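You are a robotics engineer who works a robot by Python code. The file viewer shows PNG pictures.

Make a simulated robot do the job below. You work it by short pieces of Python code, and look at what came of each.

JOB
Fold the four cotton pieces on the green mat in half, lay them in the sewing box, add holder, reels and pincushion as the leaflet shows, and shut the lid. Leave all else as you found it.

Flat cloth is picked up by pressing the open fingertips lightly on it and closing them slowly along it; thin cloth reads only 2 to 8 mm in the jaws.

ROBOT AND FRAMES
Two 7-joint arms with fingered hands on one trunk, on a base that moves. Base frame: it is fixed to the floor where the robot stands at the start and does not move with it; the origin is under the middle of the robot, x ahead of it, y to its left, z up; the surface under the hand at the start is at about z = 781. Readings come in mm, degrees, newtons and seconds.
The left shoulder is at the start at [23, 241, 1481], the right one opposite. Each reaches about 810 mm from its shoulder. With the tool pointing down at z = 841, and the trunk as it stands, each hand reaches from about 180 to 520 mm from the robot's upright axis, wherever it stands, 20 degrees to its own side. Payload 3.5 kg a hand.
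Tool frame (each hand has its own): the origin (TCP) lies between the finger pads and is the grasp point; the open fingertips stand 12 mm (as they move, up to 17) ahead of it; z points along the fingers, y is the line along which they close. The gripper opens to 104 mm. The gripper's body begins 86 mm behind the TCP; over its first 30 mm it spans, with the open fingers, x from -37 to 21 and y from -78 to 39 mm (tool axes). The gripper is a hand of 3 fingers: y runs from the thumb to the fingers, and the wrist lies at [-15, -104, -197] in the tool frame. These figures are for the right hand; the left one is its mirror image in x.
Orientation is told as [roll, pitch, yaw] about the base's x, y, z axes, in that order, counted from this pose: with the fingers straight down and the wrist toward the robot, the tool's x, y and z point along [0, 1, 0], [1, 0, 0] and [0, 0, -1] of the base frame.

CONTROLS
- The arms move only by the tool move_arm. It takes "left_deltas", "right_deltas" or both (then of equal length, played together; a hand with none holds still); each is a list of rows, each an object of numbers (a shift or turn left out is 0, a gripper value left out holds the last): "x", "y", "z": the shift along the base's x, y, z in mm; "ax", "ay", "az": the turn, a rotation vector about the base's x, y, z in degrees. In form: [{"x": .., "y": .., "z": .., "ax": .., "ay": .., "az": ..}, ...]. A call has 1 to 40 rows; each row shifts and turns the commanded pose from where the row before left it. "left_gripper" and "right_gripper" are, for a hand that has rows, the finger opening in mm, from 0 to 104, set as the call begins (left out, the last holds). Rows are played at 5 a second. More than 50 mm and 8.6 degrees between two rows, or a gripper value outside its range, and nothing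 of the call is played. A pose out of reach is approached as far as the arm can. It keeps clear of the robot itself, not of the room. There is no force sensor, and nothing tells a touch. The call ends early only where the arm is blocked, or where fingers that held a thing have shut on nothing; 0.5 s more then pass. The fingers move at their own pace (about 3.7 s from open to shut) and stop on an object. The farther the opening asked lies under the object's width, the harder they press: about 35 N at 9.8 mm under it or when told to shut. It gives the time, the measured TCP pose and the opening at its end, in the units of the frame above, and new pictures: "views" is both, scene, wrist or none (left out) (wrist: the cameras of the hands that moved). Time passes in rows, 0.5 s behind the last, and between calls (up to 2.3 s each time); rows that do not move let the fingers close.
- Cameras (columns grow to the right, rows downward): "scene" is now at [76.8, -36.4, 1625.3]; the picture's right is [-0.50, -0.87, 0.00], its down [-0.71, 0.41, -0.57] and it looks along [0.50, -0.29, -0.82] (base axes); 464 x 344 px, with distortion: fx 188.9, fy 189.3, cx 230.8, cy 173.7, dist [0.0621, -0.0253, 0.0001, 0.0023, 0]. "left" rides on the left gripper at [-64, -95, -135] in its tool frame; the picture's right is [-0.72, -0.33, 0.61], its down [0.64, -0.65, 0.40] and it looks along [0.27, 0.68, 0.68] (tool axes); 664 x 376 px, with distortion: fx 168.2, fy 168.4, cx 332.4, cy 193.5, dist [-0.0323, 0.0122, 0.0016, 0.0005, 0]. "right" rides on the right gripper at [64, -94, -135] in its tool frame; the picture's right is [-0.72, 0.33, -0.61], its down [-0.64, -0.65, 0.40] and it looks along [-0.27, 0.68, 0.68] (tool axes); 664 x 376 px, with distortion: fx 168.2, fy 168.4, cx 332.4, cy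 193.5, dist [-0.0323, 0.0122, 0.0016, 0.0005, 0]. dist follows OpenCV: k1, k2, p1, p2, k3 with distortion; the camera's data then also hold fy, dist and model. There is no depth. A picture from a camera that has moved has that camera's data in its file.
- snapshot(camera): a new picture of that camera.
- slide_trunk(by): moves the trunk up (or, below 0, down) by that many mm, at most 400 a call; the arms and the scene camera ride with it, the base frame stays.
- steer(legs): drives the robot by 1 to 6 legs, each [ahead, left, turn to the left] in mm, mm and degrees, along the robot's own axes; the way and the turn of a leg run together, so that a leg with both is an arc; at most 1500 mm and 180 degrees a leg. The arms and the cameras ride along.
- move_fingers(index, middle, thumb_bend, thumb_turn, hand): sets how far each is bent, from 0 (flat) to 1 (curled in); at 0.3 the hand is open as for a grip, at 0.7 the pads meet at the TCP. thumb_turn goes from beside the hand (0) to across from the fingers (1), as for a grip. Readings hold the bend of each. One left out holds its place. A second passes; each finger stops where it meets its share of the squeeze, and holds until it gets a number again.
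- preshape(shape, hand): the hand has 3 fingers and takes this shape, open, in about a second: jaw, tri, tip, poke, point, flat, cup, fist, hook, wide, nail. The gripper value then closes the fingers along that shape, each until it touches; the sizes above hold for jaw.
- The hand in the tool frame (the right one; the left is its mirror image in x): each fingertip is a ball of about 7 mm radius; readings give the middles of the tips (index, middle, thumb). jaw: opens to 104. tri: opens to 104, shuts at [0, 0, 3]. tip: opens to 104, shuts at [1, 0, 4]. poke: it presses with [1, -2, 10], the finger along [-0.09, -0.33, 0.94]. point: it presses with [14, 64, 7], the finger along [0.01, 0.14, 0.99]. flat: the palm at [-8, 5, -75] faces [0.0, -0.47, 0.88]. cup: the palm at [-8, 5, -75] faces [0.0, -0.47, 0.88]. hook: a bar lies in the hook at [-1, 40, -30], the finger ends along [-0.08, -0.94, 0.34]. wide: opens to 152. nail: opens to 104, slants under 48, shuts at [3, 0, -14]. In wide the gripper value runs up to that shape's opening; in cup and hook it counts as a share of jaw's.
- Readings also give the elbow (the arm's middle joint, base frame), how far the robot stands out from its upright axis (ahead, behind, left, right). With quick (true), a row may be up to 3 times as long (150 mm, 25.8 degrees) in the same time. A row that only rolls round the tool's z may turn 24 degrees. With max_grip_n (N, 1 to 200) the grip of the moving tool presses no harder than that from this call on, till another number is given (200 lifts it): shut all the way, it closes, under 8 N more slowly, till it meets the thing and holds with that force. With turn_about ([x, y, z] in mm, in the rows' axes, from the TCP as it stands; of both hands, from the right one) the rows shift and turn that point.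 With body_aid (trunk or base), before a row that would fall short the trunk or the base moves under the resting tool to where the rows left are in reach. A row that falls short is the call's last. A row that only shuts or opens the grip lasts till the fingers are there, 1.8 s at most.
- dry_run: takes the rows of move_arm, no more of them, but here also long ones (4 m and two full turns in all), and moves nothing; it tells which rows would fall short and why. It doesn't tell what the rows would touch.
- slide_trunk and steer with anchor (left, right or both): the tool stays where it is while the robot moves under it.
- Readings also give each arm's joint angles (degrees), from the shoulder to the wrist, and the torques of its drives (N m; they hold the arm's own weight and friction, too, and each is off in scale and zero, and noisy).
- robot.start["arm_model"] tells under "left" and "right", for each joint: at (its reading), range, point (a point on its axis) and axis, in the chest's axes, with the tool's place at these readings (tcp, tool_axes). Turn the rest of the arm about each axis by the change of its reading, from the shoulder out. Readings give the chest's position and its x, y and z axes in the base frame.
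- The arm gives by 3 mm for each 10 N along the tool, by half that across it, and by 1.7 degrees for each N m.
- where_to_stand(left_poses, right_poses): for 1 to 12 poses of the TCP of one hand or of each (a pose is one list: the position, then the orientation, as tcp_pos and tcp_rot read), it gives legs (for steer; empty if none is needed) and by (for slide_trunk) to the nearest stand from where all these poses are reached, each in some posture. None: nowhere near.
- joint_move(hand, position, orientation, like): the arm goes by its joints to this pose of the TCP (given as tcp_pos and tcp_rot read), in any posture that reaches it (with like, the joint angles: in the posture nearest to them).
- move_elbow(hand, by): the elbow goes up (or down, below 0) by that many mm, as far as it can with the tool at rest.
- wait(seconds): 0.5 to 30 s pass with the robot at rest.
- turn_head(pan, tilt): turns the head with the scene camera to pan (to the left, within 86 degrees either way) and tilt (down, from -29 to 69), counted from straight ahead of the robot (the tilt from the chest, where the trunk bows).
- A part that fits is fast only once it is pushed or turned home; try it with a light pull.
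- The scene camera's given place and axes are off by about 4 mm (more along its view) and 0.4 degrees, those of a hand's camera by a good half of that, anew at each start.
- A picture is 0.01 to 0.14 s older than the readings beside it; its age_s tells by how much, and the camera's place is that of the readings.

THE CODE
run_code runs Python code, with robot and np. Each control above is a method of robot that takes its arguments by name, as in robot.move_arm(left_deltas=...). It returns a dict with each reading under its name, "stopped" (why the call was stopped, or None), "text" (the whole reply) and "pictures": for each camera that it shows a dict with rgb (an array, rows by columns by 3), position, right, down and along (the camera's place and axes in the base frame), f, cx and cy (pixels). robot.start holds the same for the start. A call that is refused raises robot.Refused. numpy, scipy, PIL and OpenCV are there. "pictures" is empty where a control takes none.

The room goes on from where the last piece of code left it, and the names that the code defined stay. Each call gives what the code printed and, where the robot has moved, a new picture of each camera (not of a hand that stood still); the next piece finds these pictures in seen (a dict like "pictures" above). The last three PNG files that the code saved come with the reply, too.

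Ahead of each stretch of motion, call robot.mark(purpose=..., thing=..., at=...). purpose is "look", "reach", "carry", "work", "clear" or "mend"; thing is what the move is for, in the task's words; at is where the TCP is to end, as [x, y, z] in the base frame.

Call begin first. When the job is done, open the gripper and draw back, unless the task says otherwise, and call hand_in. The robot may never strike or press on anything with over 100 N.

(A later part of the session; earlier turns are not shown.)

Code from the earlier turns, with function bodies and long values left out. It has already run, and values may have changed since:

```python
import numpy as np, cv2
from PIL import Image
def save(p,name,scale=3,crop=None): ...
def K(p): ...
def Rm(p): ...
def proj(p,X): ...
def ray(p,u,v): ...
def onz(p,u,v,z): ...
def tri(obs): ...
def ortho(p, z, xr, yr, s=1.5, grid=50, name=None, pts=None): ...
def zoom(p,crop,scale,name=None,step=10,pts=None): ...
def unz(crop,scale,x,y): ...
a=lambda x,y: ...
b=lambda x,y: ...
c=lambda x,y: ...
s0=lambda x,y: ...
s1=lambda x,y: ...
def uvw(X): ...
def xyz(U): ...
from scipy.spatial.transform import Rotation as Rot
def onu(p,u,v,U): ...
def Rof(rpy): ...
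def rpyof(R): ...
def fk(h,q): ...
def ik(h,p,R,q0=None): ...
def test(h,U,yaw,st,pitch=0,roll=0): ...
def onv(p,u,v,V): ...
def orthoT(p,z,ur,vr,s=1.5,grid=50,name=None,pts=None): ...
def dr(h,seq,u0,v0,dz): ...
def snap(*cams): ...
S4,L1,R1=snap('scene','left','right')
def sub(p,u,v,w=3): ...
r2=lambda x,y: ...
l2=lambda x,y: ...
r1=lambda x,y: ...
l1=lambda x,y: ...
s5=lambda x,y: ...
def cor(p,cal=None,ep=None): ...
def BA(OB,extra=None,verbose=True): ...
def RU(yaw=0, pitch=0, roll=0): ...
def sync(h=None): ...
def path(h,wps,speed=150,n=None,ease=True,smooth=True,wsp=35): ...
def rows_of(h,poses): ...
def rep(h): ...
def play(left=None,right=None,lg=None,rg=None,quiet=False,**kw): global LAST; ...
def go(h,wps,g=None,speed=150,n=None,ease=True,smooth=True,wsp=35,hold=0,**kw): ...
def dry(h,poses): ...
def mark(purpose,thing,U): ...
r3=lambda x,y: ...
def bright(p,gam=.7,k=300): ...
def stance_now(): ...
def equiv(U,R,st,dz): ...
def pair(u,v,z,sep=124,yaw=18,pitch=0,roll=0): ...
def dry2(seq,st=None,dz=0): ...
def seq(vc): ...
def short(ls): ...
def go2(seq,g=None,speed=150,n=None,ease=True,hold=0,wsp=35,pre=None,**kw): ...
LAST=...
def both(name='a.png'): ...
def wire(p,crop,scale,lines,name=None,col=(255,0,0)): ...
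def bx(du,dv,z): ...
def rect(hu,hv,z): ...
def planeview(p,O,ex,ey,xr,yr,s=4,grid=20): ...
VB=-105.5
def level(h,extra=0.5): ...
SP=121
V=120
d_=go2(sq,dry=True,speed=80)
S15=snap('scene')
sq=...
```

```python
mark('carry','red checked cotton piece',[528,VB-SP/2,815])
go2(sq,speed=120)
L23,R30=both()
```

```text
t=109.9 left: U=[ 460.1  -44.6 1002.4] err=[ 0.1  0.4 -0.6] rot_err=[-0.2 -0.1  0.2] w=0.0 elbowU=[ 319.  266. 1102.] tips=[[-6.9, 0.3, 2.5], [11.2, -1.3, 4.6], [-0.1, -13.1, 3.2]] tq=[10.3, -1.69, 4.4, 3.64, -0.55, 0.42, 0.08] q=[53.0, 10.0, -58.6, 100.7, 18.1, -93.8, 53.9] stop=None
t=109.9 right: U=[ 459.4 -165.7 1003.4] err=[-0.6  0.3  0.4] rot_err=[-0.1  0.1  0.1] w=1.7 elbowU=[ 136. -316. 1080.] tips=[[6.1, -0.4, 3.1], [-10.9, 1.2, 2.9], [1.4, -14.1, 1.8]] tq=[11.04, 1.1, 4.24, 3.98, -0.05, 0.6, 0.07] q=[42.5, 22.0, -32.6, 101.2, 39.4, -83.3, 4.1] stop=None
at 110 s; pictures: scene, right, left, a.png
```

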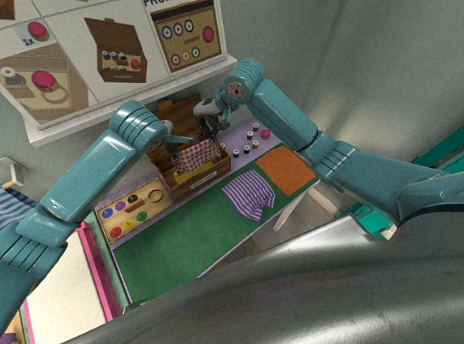

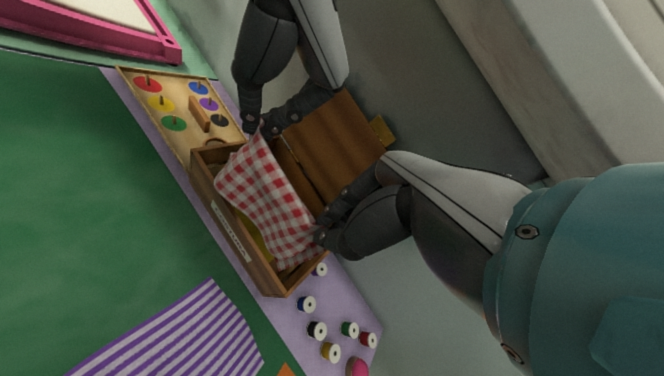

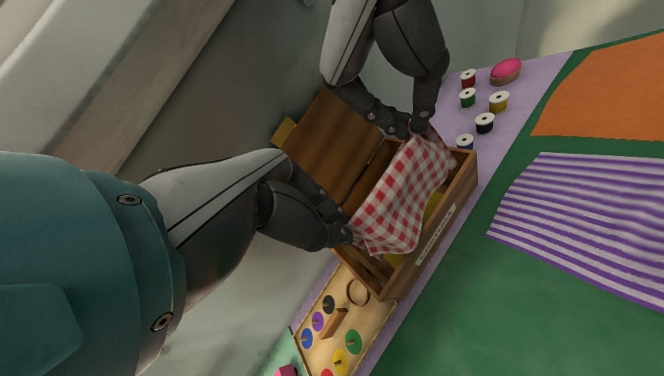

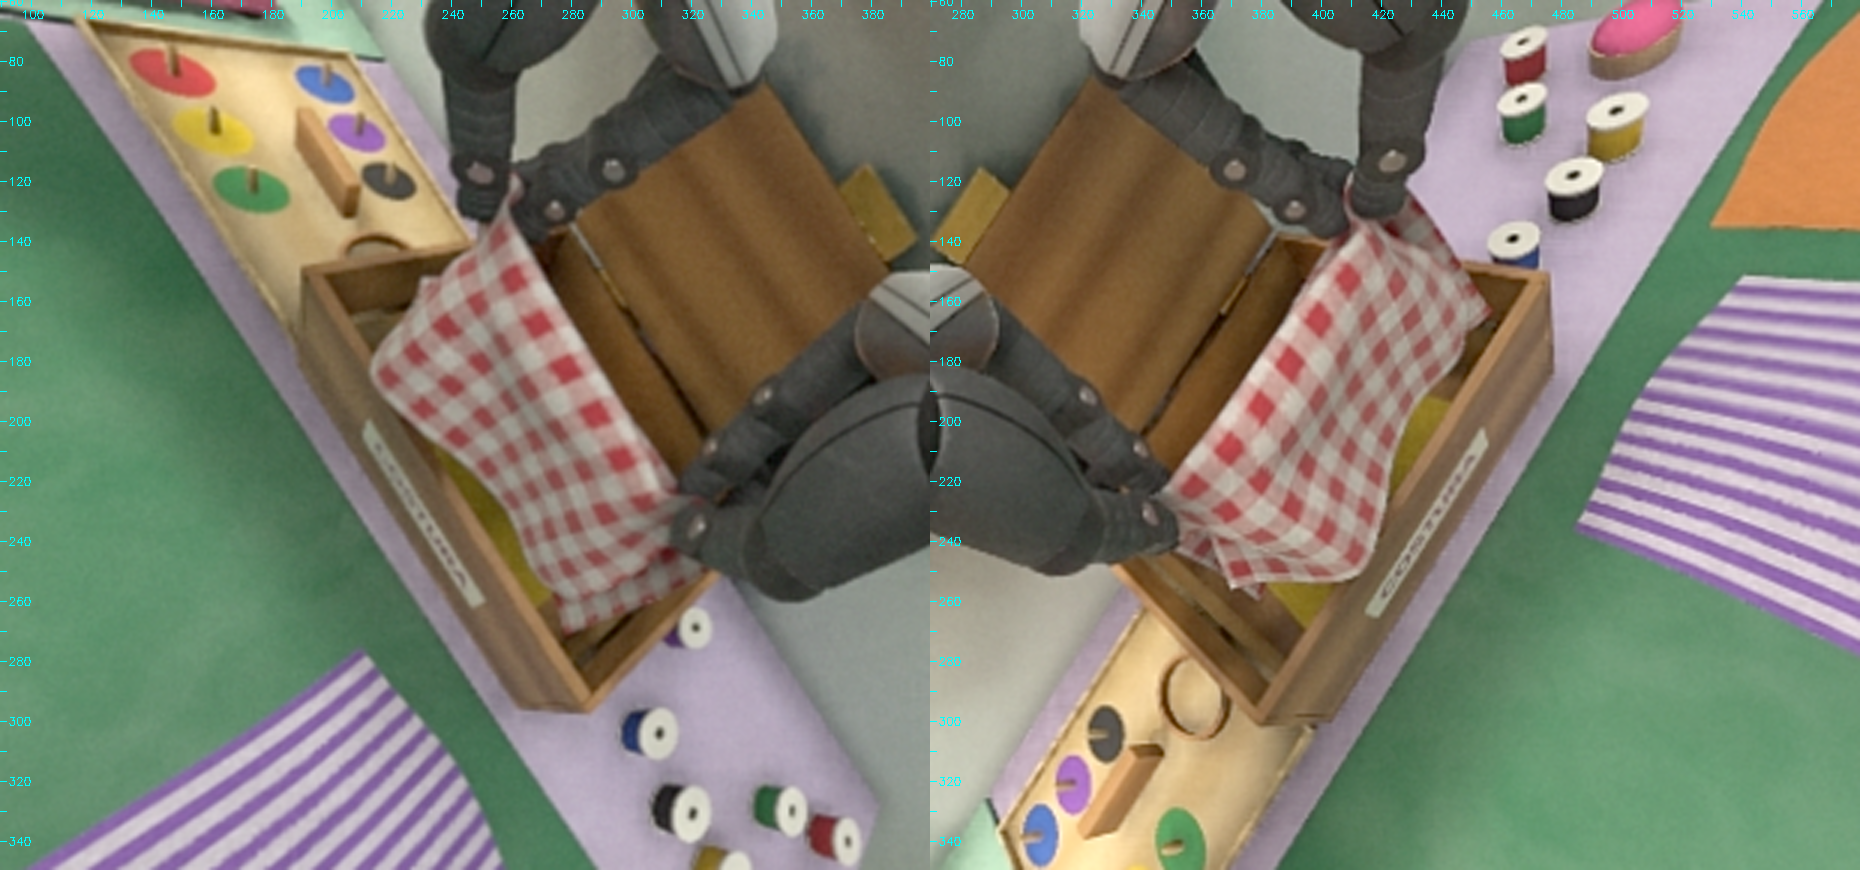

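```python
VB2=VB+3
sq=[pair(482,VB2,982,sep=SP,yaw=22),pair(474,VB2,940,sep=SP,yaw=22),pair(460,VB2,912,sep=SP,yaw=22),pair(472,VB2,888,sep=SP,yaw=22),pair(505,VB2,855,sep=SP,yaw=22),pair(532,VB2,816,sep=SP,yaw=22,pitch=5)]
d_=go2(sq,dry=True,speed=85); print(d_)
def boxview(l,r_,z=795,name='b.png'):
    A=orthoT(bright(cor(l)),z,(420,600),(-230,20),3.4,25); B=orthoT(bright(cor(r_)),z,(420,600),(-230,20),3.4,25)
    Image.fromarray(np.hstack([A,B])).save(name)
if 'every row' in d_[1][0]:
    go2(sq,speed=85)
    L24,R31=both(); boxview(L24,R31)
```

```text
(17, ['every row is in reach'])
t=113.9 left: U=[532.1 -42.4 815.7] err=[ 0.1 -0.4 -0.3] rot_err=[-0.1 -0.3  0.1] w=0.0 elbowU=[ 284.  244. 1070.] tips=[[-6.9, 0.3, 2.5], [11.7, -1.8, 4.1], [-0.1, -13.1, 3.2]] tq=[10.63, -2.05, 3.27, 3.86, -0.49, 0.41, 0.08] q=[45.3, 4.8, -64.4, 61.5, 4.2, -53.3, 54.8] stop=None
t=113.9 right: U=[ 532.4 -162.9  816.2] err=[0.4 0.1 0.2] rot_err=[-0.1  0.3 -0.1] w=1.7 elbowU=[ 154. -251. 1063.] tips=[[6.1, -0.4, 3.1], [-10.9, 1.2, 2.9], [1.4, -14.1, 1.8]] tq=[12.89, -1.05, 2.91, 4.49, 0.15, 0.57, 0.08] q=[41.1, 9.5, -37.7, 55.7, 37.5, -42.7, -16.6] stop=None
at 114 s; pictures: scene, right, left, a.png, b.png
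```

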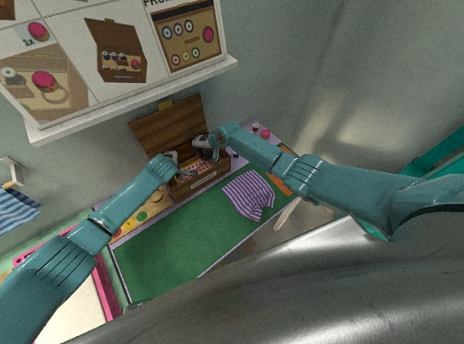

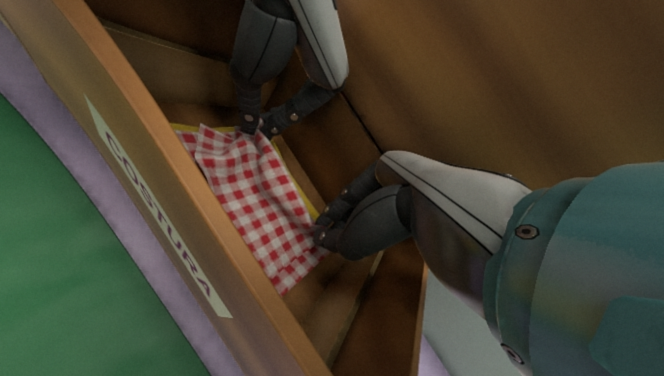

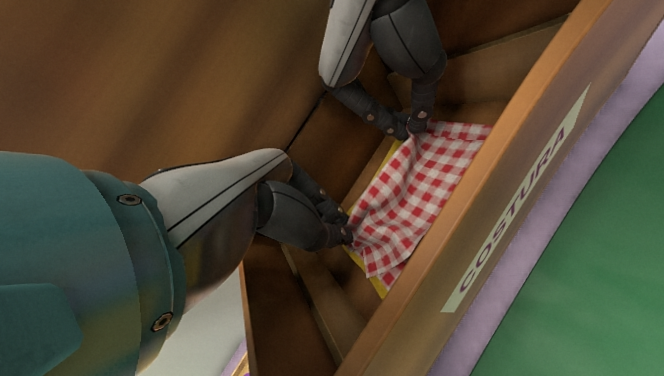

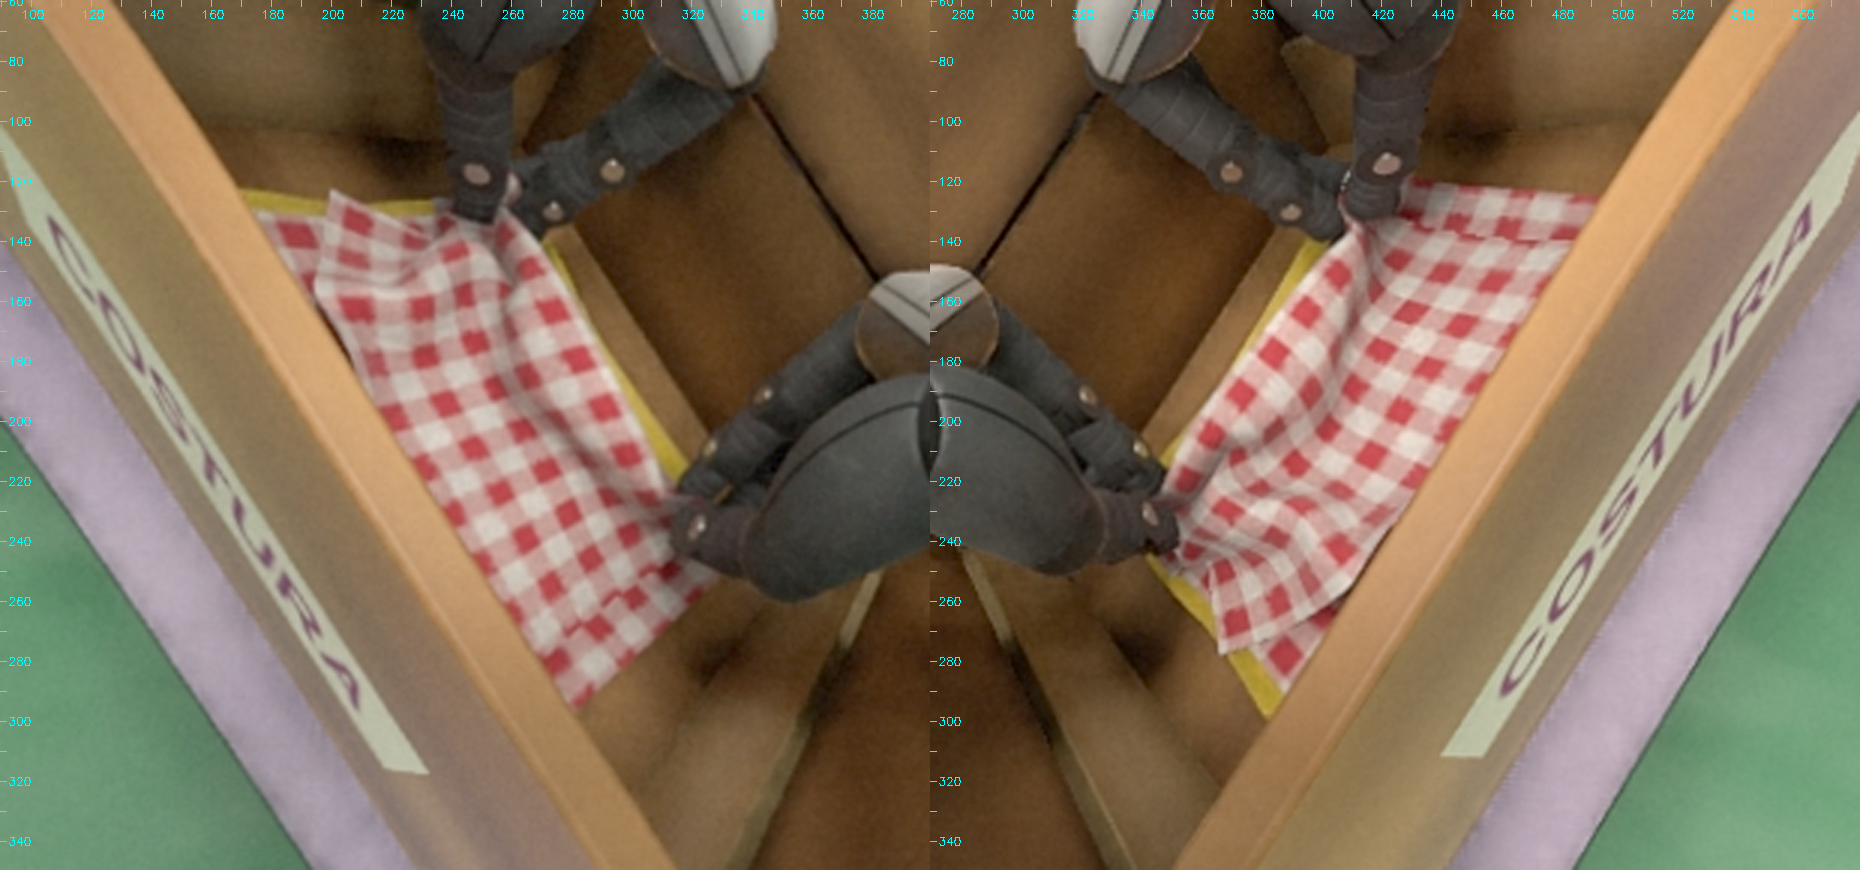

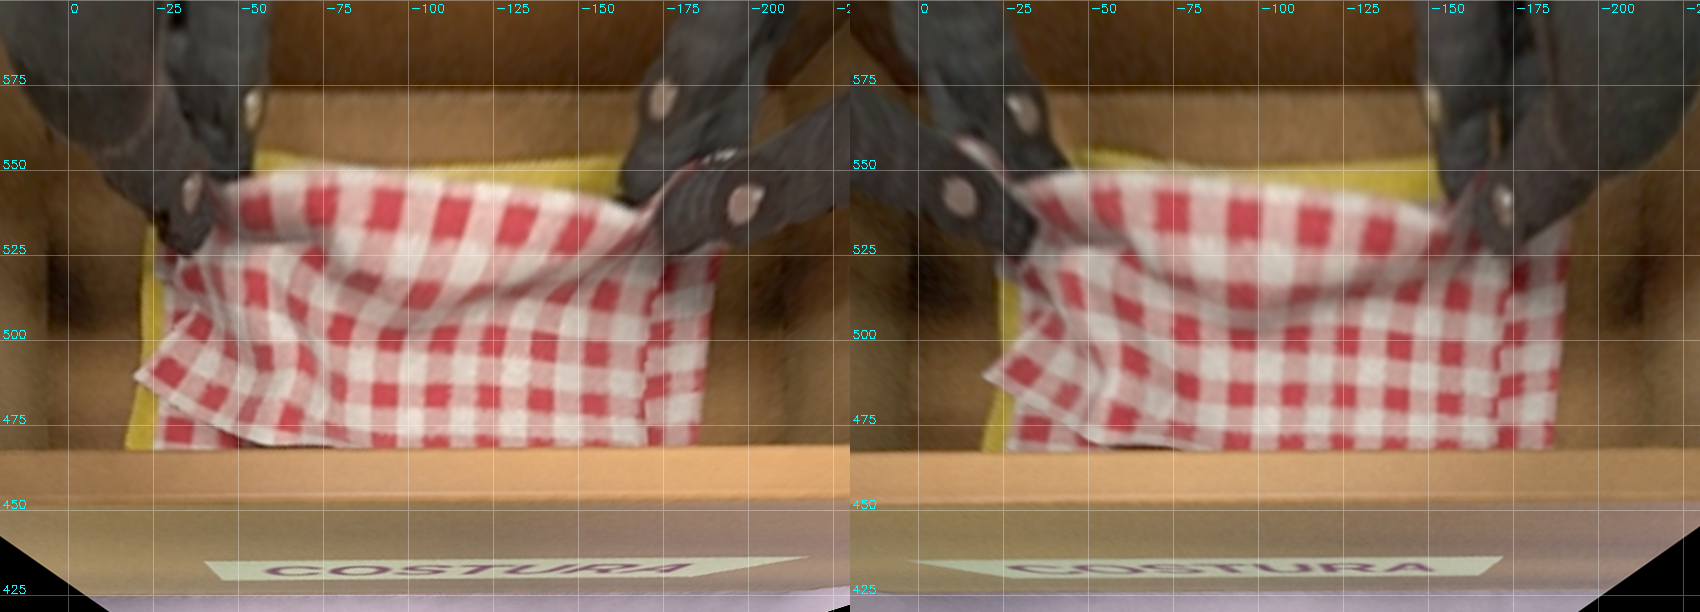

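```python
mark('clear','red checked cotton piece',[505,VB2-SP/2,905])
go2([pair(526,VB2,821,sep=SP,yaw=22,pitch=5)],n=4,g=20,hold=1)
go2([pair(520,VB2,860,sep=SP,yaw=22,pitch=2),pair(512,VB2,905,sep=SP,yaw=22)],speed=100)
L25,R32=both(); boxview(L25,R32)
```

```text
t=115.2 left: U=[526.3 -41.7 819.8] err=[ 0.3  0.3 -1.2] rot_err=[-0.1 -0.3  0.1] w=20.5 elbowU=[ 283.  250. 1067.] tips=[[-6.3, 17.1, 3.9], [10.9, 18.0, 3.9], [-0.1, -18.7, 3.0]] tq=[11.67, -2.95, 3.68, 3.67, -0.49, 0.45, 0.05] q=[44.7, 5.6, -64.4, 64.3, 3.8, -55.2, 55.1] stop=None
t=115.2 right: U=[ 525.8 -162.9  820.8] err=[-0.2  0.1 -0.2] rot_err=[-0.1  0.3 -0.1] w=21.6 elbowU=[ 146. -256. 1059.] tips=[[6.6, 17.3, 4.0], [-11.3, 17.5, 4.3], [0.1, -18.4, 3.4]] tq=[12.49, -1.01, 3.07, 4.35, 0.19, 0.54, 0.03] q=[39.6, 10.8, -37.5, 59.7, 36.3, -44.4, -14.7] stop=None
t=117.0 left: U=[511.4 -41.8 904.5] err=[-0.6  0.2 -0.5] rot_err=[-0.  -0.1  0.2] w=20.3 elbowU=[ 305.  266. 1086.] tips=[[-6.3, 17.1, 3.9], [11.6, 16.8, 3.8], [-0.1, -18.7, 3.0]] tq=[11.53, -2.61, 4.28, 3.55, -0.39, 0.37, 0.02] q=[49.5, 9.5, -61.0, 80.7, 15.3, -72.7, 50.6] stop=None
t=117.0 right: U=[ 511.7 -162.6  905.3] err=[-0.3  0.4  0.3] rot_err=[ 0.1 -0.3 -0.1] w=21.3 elbowU=[ 149. -280. 1071.] tips=[[6.6, 17.3, 4.0], [-10.8, 16.4, 3.8], [0.1, -18.4, 3.4]] tq=[12.97, -0.64, 3.49, 4.21, 0.16, 0.6, -0.01] q=[42.3, 15.0, -36.0, 76.8, 36.2, -64.3, -5.8] stop=None
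at 117 s; pictures: scene, right, left, a.png, b.png
```

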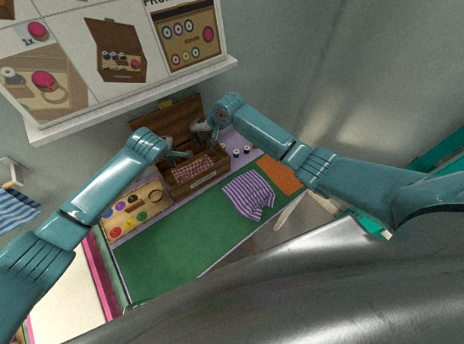

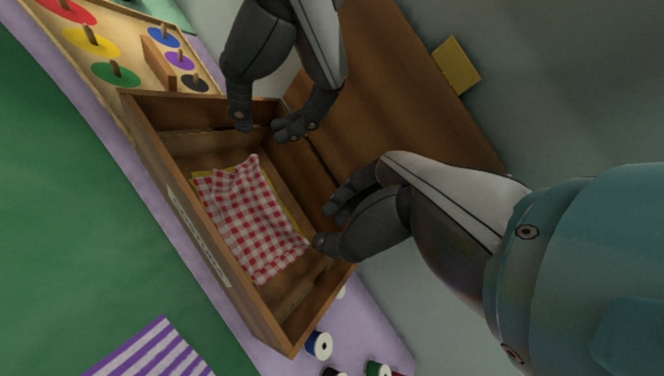

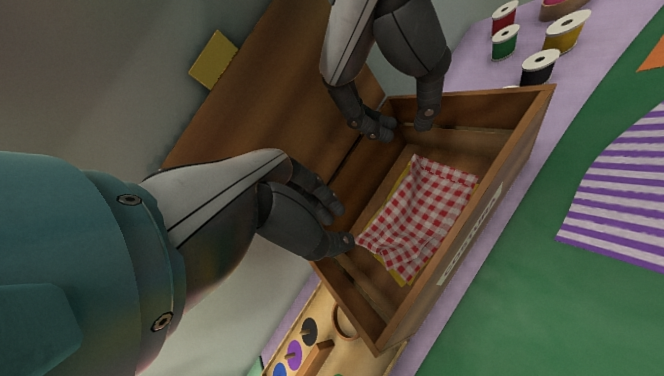

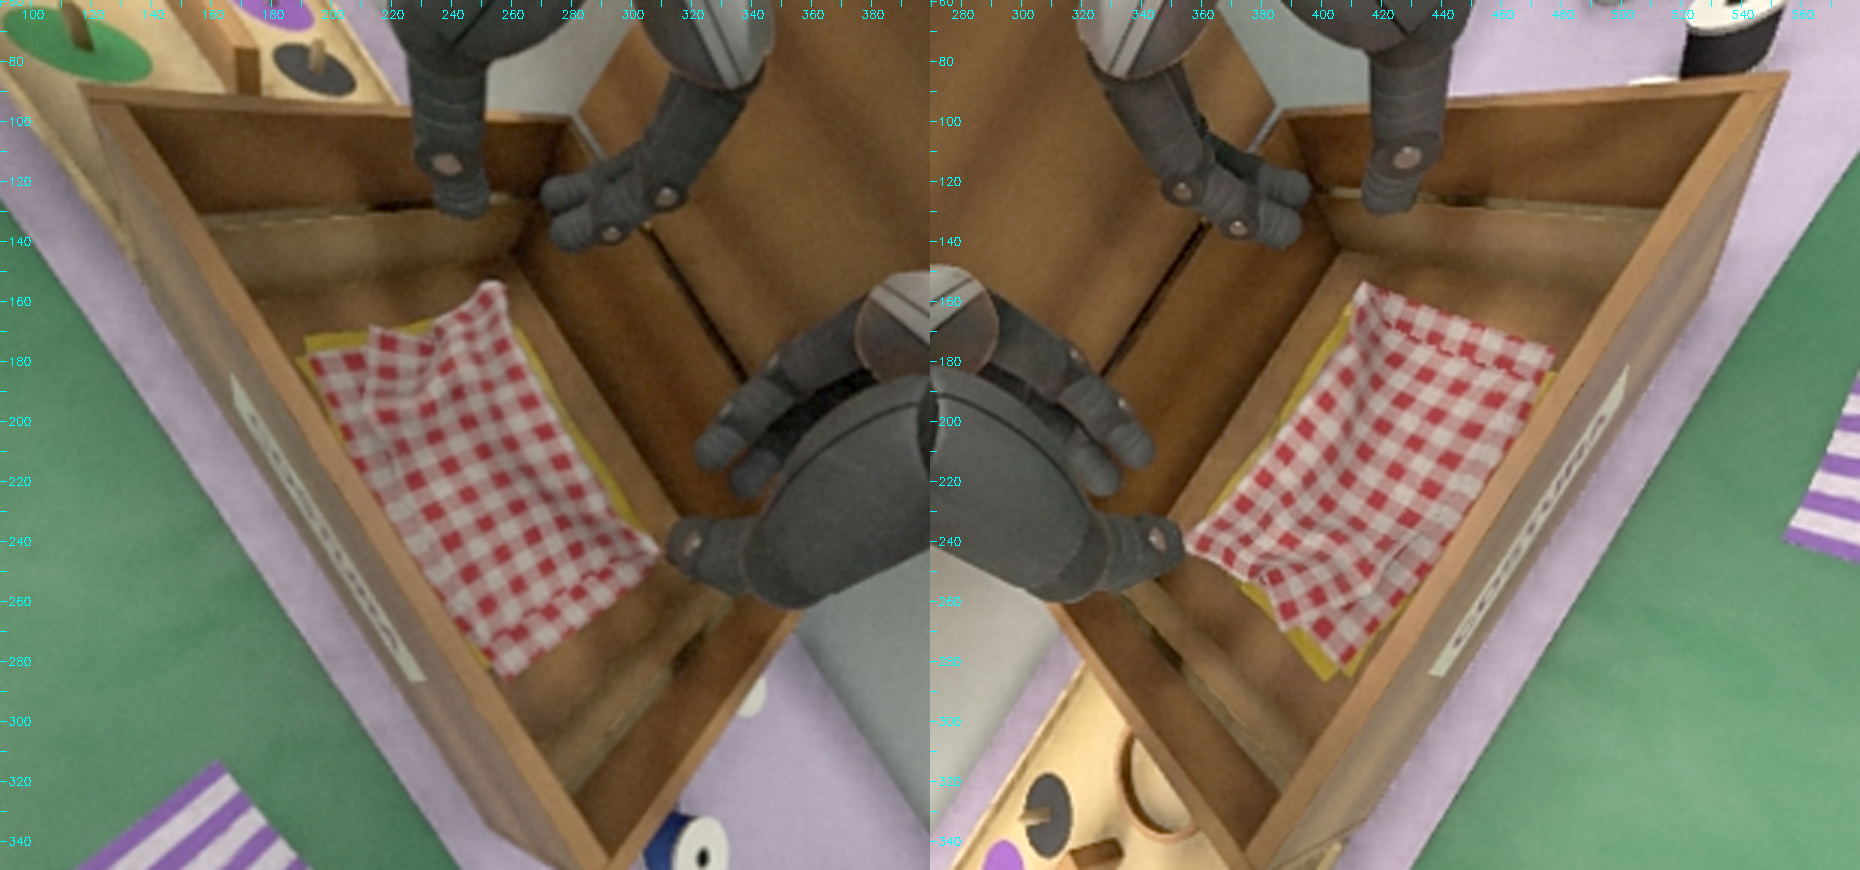

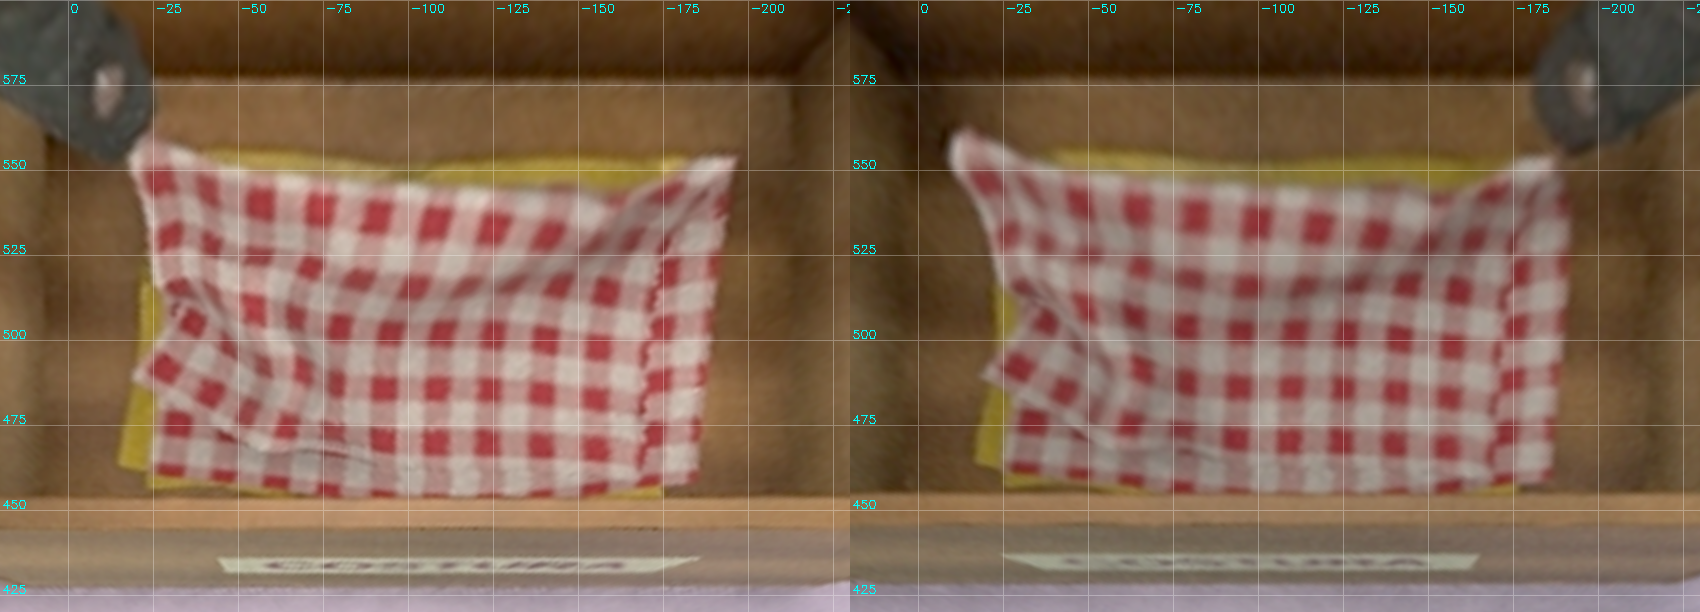

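```python
mark('work','red checked cotton piece',[464,-44,802])
Rq=RU(-80,-4,0)
wl=[([505,-44,900],RU(-40)),([494,-44,865],Rq),([492,-44,812],Rq)]
wr=[([480,-175,920],RU(18)),([420,-215,925],RU(8)),([380,-250,900],RU(0))]
n=14
Ls=path('left',wl,n=n); Rs=path('right',wr,n=n)
t=robot.dry_run(left_deltas=rows_of('left',Ls),right_deltas=rows_of('right',Rs))['text']; print(t)
print(max(np.degrees(Rot.from_matrix(Ls[i+1][1]@Ls[i][1].T).magnitude()) for i in range(n-1)))
```

```text
every row is in reach
left fingertips at the last pose, as now bent (base frame): [[486.0, 83.0, 806.0], [501.0, 90.0, 806.0], [475.0, 116.0, 810.0]]
right fingertips at the last pose, as now bent (base frame): [[450.0, -118.0, 896.0], [455.0, -135.0, 896.0], [419.0, -134.0, 897.0]]
6.30060895859709
at 117 s; pictures: scene
```

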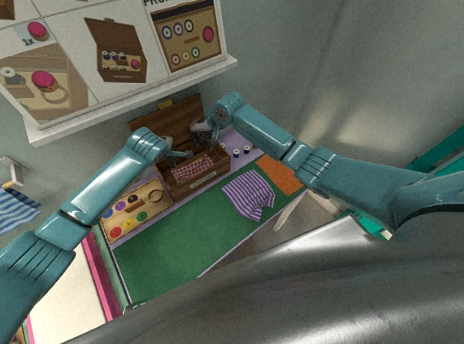

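```python
Rq=RU(-80,0,0)
go('left',[([503,-42,895],RU(-45)),([494,-41,865],Rq),([492,-41,812],Rq),([492,-41,803],Rq)],n=16,g=3)
L26,R33=both(); boxview(L26,R33)
```

```text
t=120.6 left: U=[491.5 -41.  802.3] err=[-0.5 -0.  -0.7] rot_err=[-0.3  0.  -0.1] w=4.8 elbowU=[ 310.  259. 1093.] tips=[[-5.7, 9.5, 4.0], [11.0, 8.0, 4.7], [0.4, -9.4, 3.3]] tq=[11.9, -1.66, 3.97, 3.05, 0.33, 0.45, 0.02] q=[51.5, 8.6, -66.2, 50.1, 72.8, -43.1, -41.6] stop=None
at 121 s; pictures: scene, left, a.png, b.png
```

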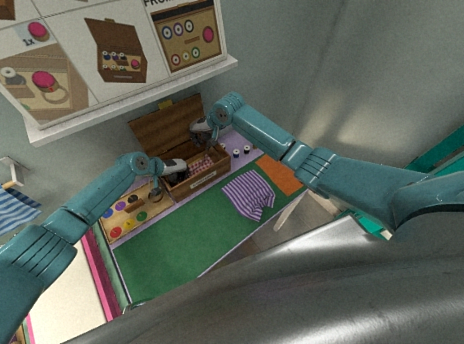

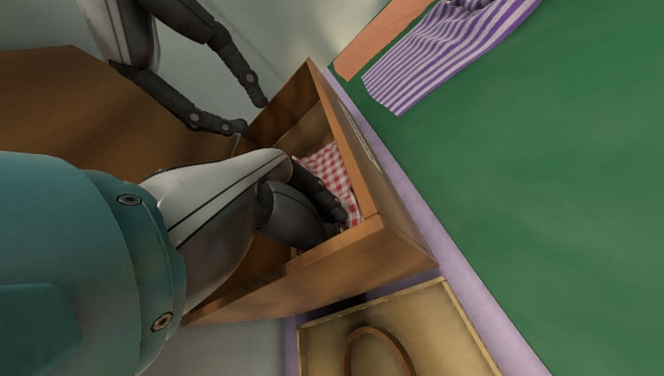

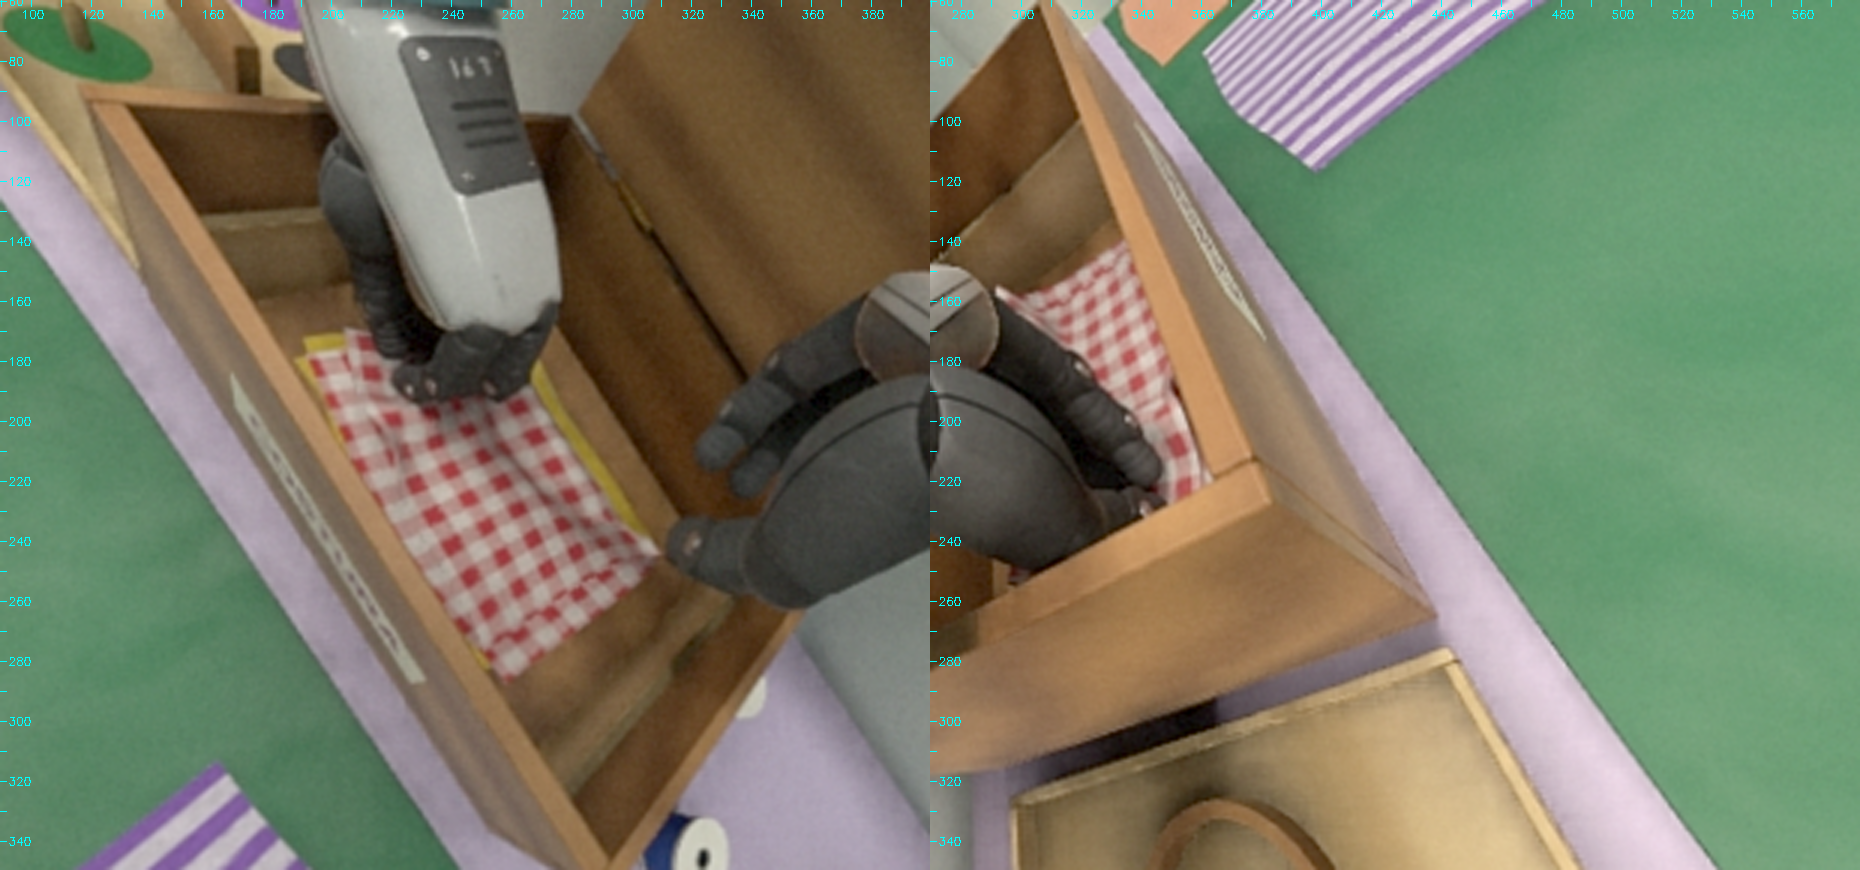

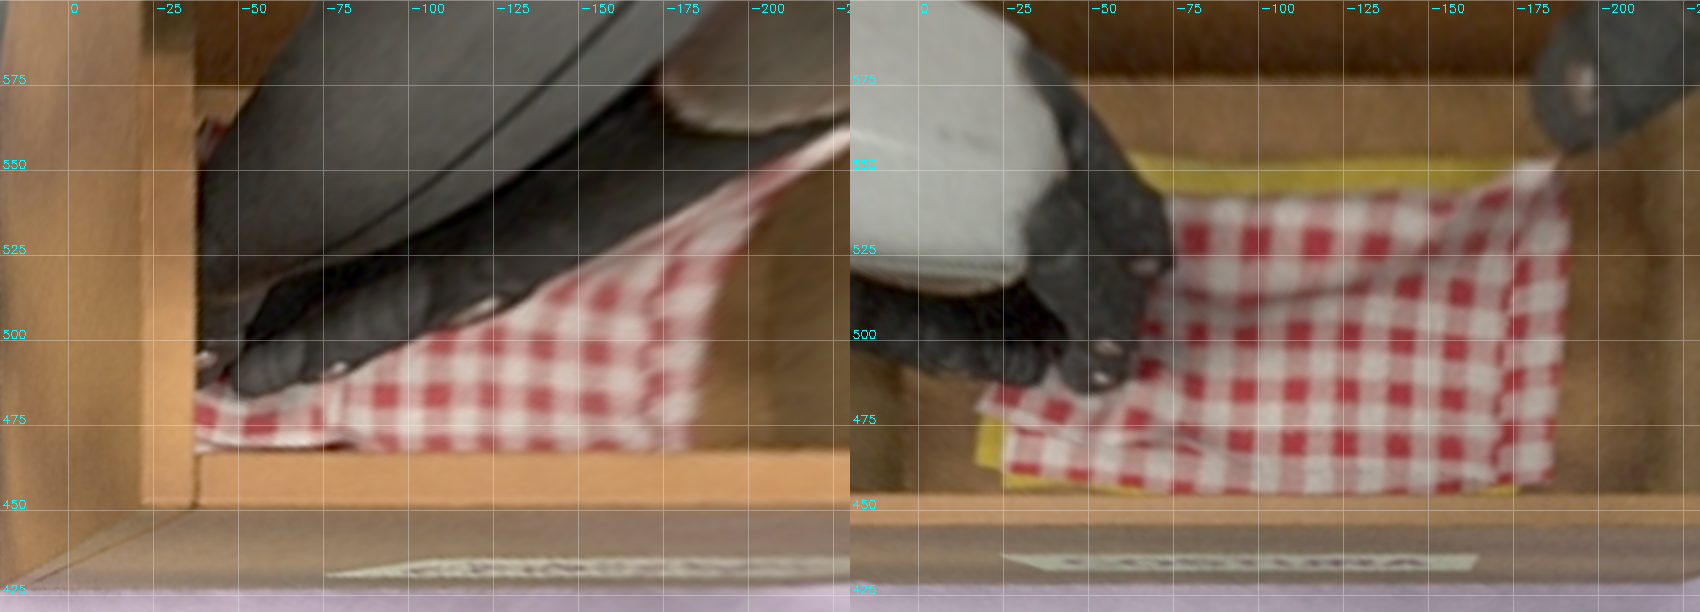

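```python
go('left',[([488,-41,801.5],None),([472,-42,801.5],None)],speed=25)
R34=snap('right')
go('left',[([478,-42,850],None),([478,-42,902],None)],speed=110)
L27,R35=both(); boxview(R34,R35)
```

```text
t=122.1 left: U=[472.2 -41.9 801.9] err=[0.2 0.1 0.4] rot_err=[-0.3 -0.1 -0. ] w=2.9 elbowU=[ 305.  274. 1086.] tips=[[-5.7, 9.5, 4.0], [11.0, 8.0, 4.7], [1.2, -8.9, 2.7]] tq=[9.99, -1.25, 3.21, 2.61, 0.26, 0.13, 0.04] q=[49.6, 11.3, -67.7, 57.5, 68.1, -42.7, -34.6] stop=None
t=123.7 left: U=[477.2 -41.5 901.3] err=[-0.8  0.5 -0.7] rot_err=[-0.3  0.  -0. ] w=3.9 elbowU=[ 332.  305. 1120.] tips=[[-5.7, 9.5, 4.0], [11.0, 8.0, 4.7], [-0.2, -9.9, 3.4]] tq=[12.51, -0.26, 5.73, 3.56, 0.25, 0.41, -0.02] q=[56.9, 18.3, -67.5, 75.7, 65.9, -53.5, -19.7] stop=None
at 124 s; pictures: scene, left, a.png, b.png
```

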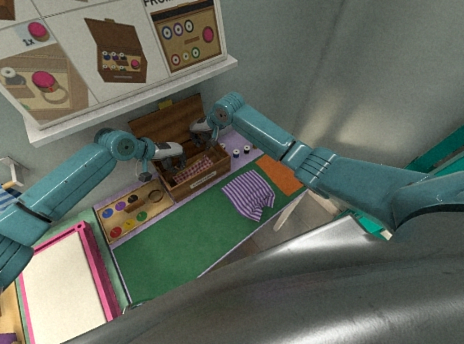

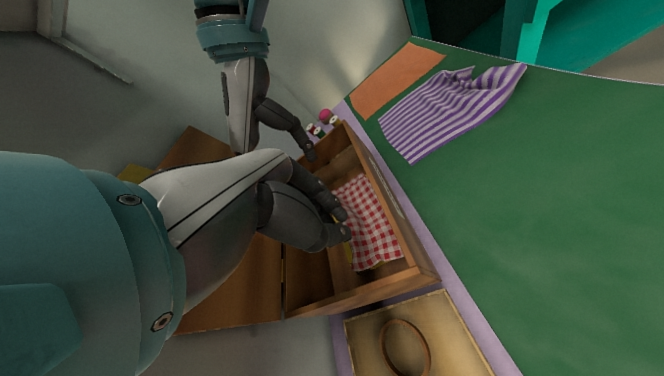

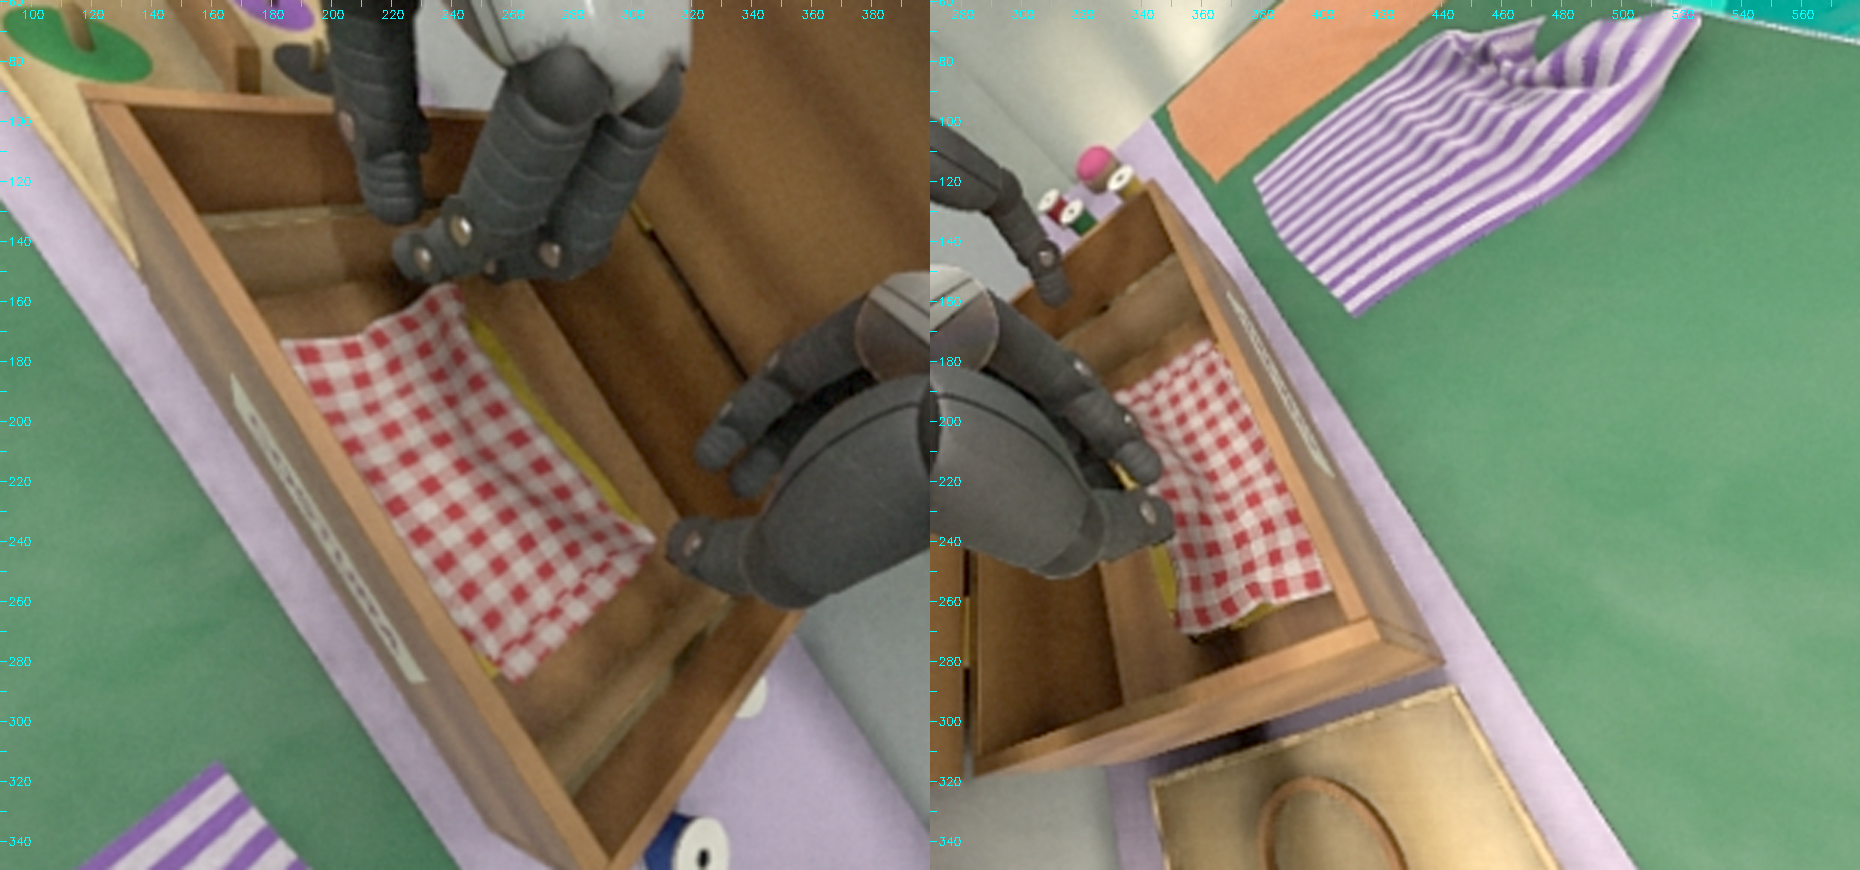

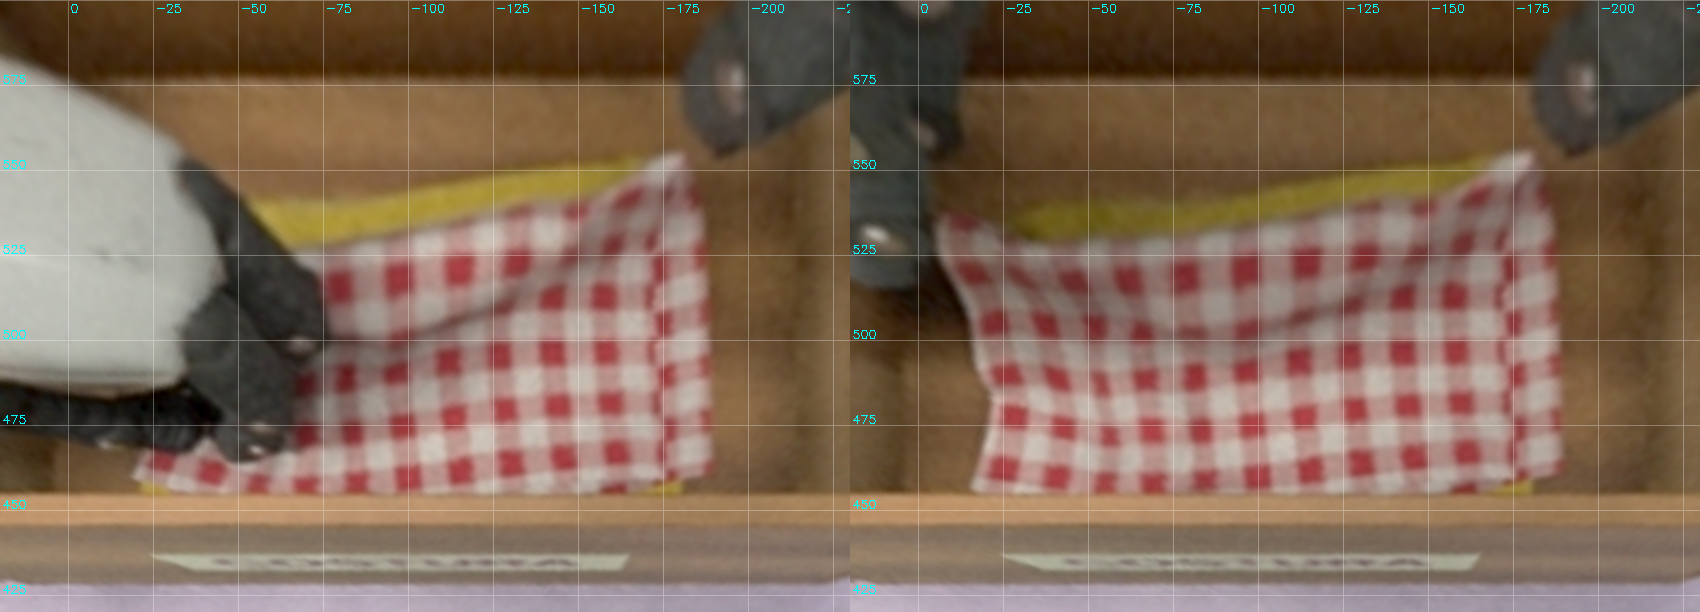

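```python
VS=-227.5; US=287.5; YW=17
mark('reach','striped cotton piece',[US,VS-62,794])
def post_gap():
    e=uvw(LAST['right_elbow']); P=np.array(LAST['right_tcp_pos']); w=uvw(P+Rof(LAST['right_tcp_rot'])@[-15,-104,-197])
    g=[]
    for s in np.linspace(0,1,21):
        q=e+(w-e)*s; du=max(-36-q[0],0,q[0]-12); dv=max(q[1]+413,0); g.append(np.hypot(du,dv)-(68 if s<.25 else 50))
    return round(min(g))
pre={'left':[([455,-75,915],RU(-60))],'right':[([470,-185,915],RU(20))]}
sq=[pair(372,-190,905,yaw=YW)]
d_=go2(sq,pre=pre,dry=True,speed=140,wsp=32); print(d_)
if 'every row' in d_[1][0]:
    go2(sq,pre=pre,speed=140,wsp=32,g=56); print('gap to post',post_gap())
    L28,R36=snap('left','right'); S16=snap('scene')
    A=orthoT(cor(S16),783.5,(170,430),(-340,-110),3,25); B=orthoT(cor(L28),783.5,(170,430),(-340,-110),3,25)
    Image.fromarray(np.hstack([A,B])).save('b.png')
```

```text
(13, ['every row is in reach'])
t=126.6 left: U=[ 387.7 -120.3  909.1] err=[15.7  7.7  4.1] rot_err=[-0.3  0.2 -6.6] w=54.0 elbowU=[ 272.  212. 1069.] tips=[[-7.0, 34.2, 4.1], [10.3, 34.2, 4.5], [0.2, -36.7, 3.1]] tq=[9.39, -4.55, 3.78, 4.16, -0.5, 0.35, 0.02] q=[45.0, -1.5, -70.3, 88.0, 5.9, -85.1, 62.5] stop=stopped in row 12 (right hand): the arm was blocked; the commanded pose is now the measured one
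t=126.6 right: U=[ 387.2 -239.6  909. ] err=[15.2 12.4  4. ] rot_err=[ 0.  -0.1  0.5] w=54.7 elbowU=[  26. -358. 1056.] tips=[[5.5, 35.2, 4.1], [-10.8, 34.2, 4.1], [0.0, -35.9, 3.2]] tq=[8.8, 3.24, 4.32, 3.67, 0.02, 0.49, 0.06] q=[21.4, 35.8, -26.5, 107.7, 39.8, -67.6, 1.6] stop=stopped in row 12 (right hand): the arm was blocked; the commanded pose is now the measured one
STOPPED time: 126.6
left_tcp_pos: [405.9, -3.1, 909.1]
left_tcp_rot: [-0.4, 0.1, -6.8]
left_width: 54.0
left_shape: jaw
left_bend: [0.49, 0.49, 0.49, 1.0]
left_fingertips: [[-7.0, 34.2, 4.1], [10.3, 34.2, 4.5], [0.2, -36.7, 3.1]]
left_joint angles: [45.0, -1.5, -70.3, 88.0, 5.9, -85.1, 62.5]
left_joint torques: [9.39, -4.55, 3.78, 4.16, -0.5, 0.35, 0.02]
left_elbow: [199.0, 282.0, 1069.0]
right_tcp_pos: [439.9, -117.5, 909.0]
right_tcp_rot: [0.0, -0.1, 34.3]
right_width: 54.7
right_shape: jaw
right_bend: [0.49, 0.48, 0.5, 1.0]
right_fingertips: [[5.5, 35.2, 4.1], [-10.8, 34.2, 4.1], [0.0, -35.9, 3.2]]
right_joint angles: [21.4, 35.8, -26.5, 107.7, 39.8, -67.6, 1.6]
right_joint torques: [8.8, 3.24, 4.32, 3.67, 0.02, 0.49, 0.06]
right_elbow: [128.0, -335.0, 1056.0]
left joints allow a turn about the tool's z of: [120.0, -30.0]
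right joints allow a turn about the tool's z of: [60.0, -180.0]
trunk travel left (down, up): [-384.0, 370.0]
robot x, y, heading: [-38.7, 66.1, 3.0]
stands out: [540.0, 240.0, 300.0, 480.0]
chest position: [-14.3, 64.3, 1290.6]
chest axes: [[0.996, 0.055, -0.0698], [-0.0552, 0.9985, 0.0], [0.0697, 0.0038, 0.9976]]
head pan, tilt: [-21.9, 57.9]
stopped in row 12 (right hand): the arm was blocked; the commanded pose is now the measured one
gap to post -11
at 127 s; pictures: scene, right, left, b.png
```

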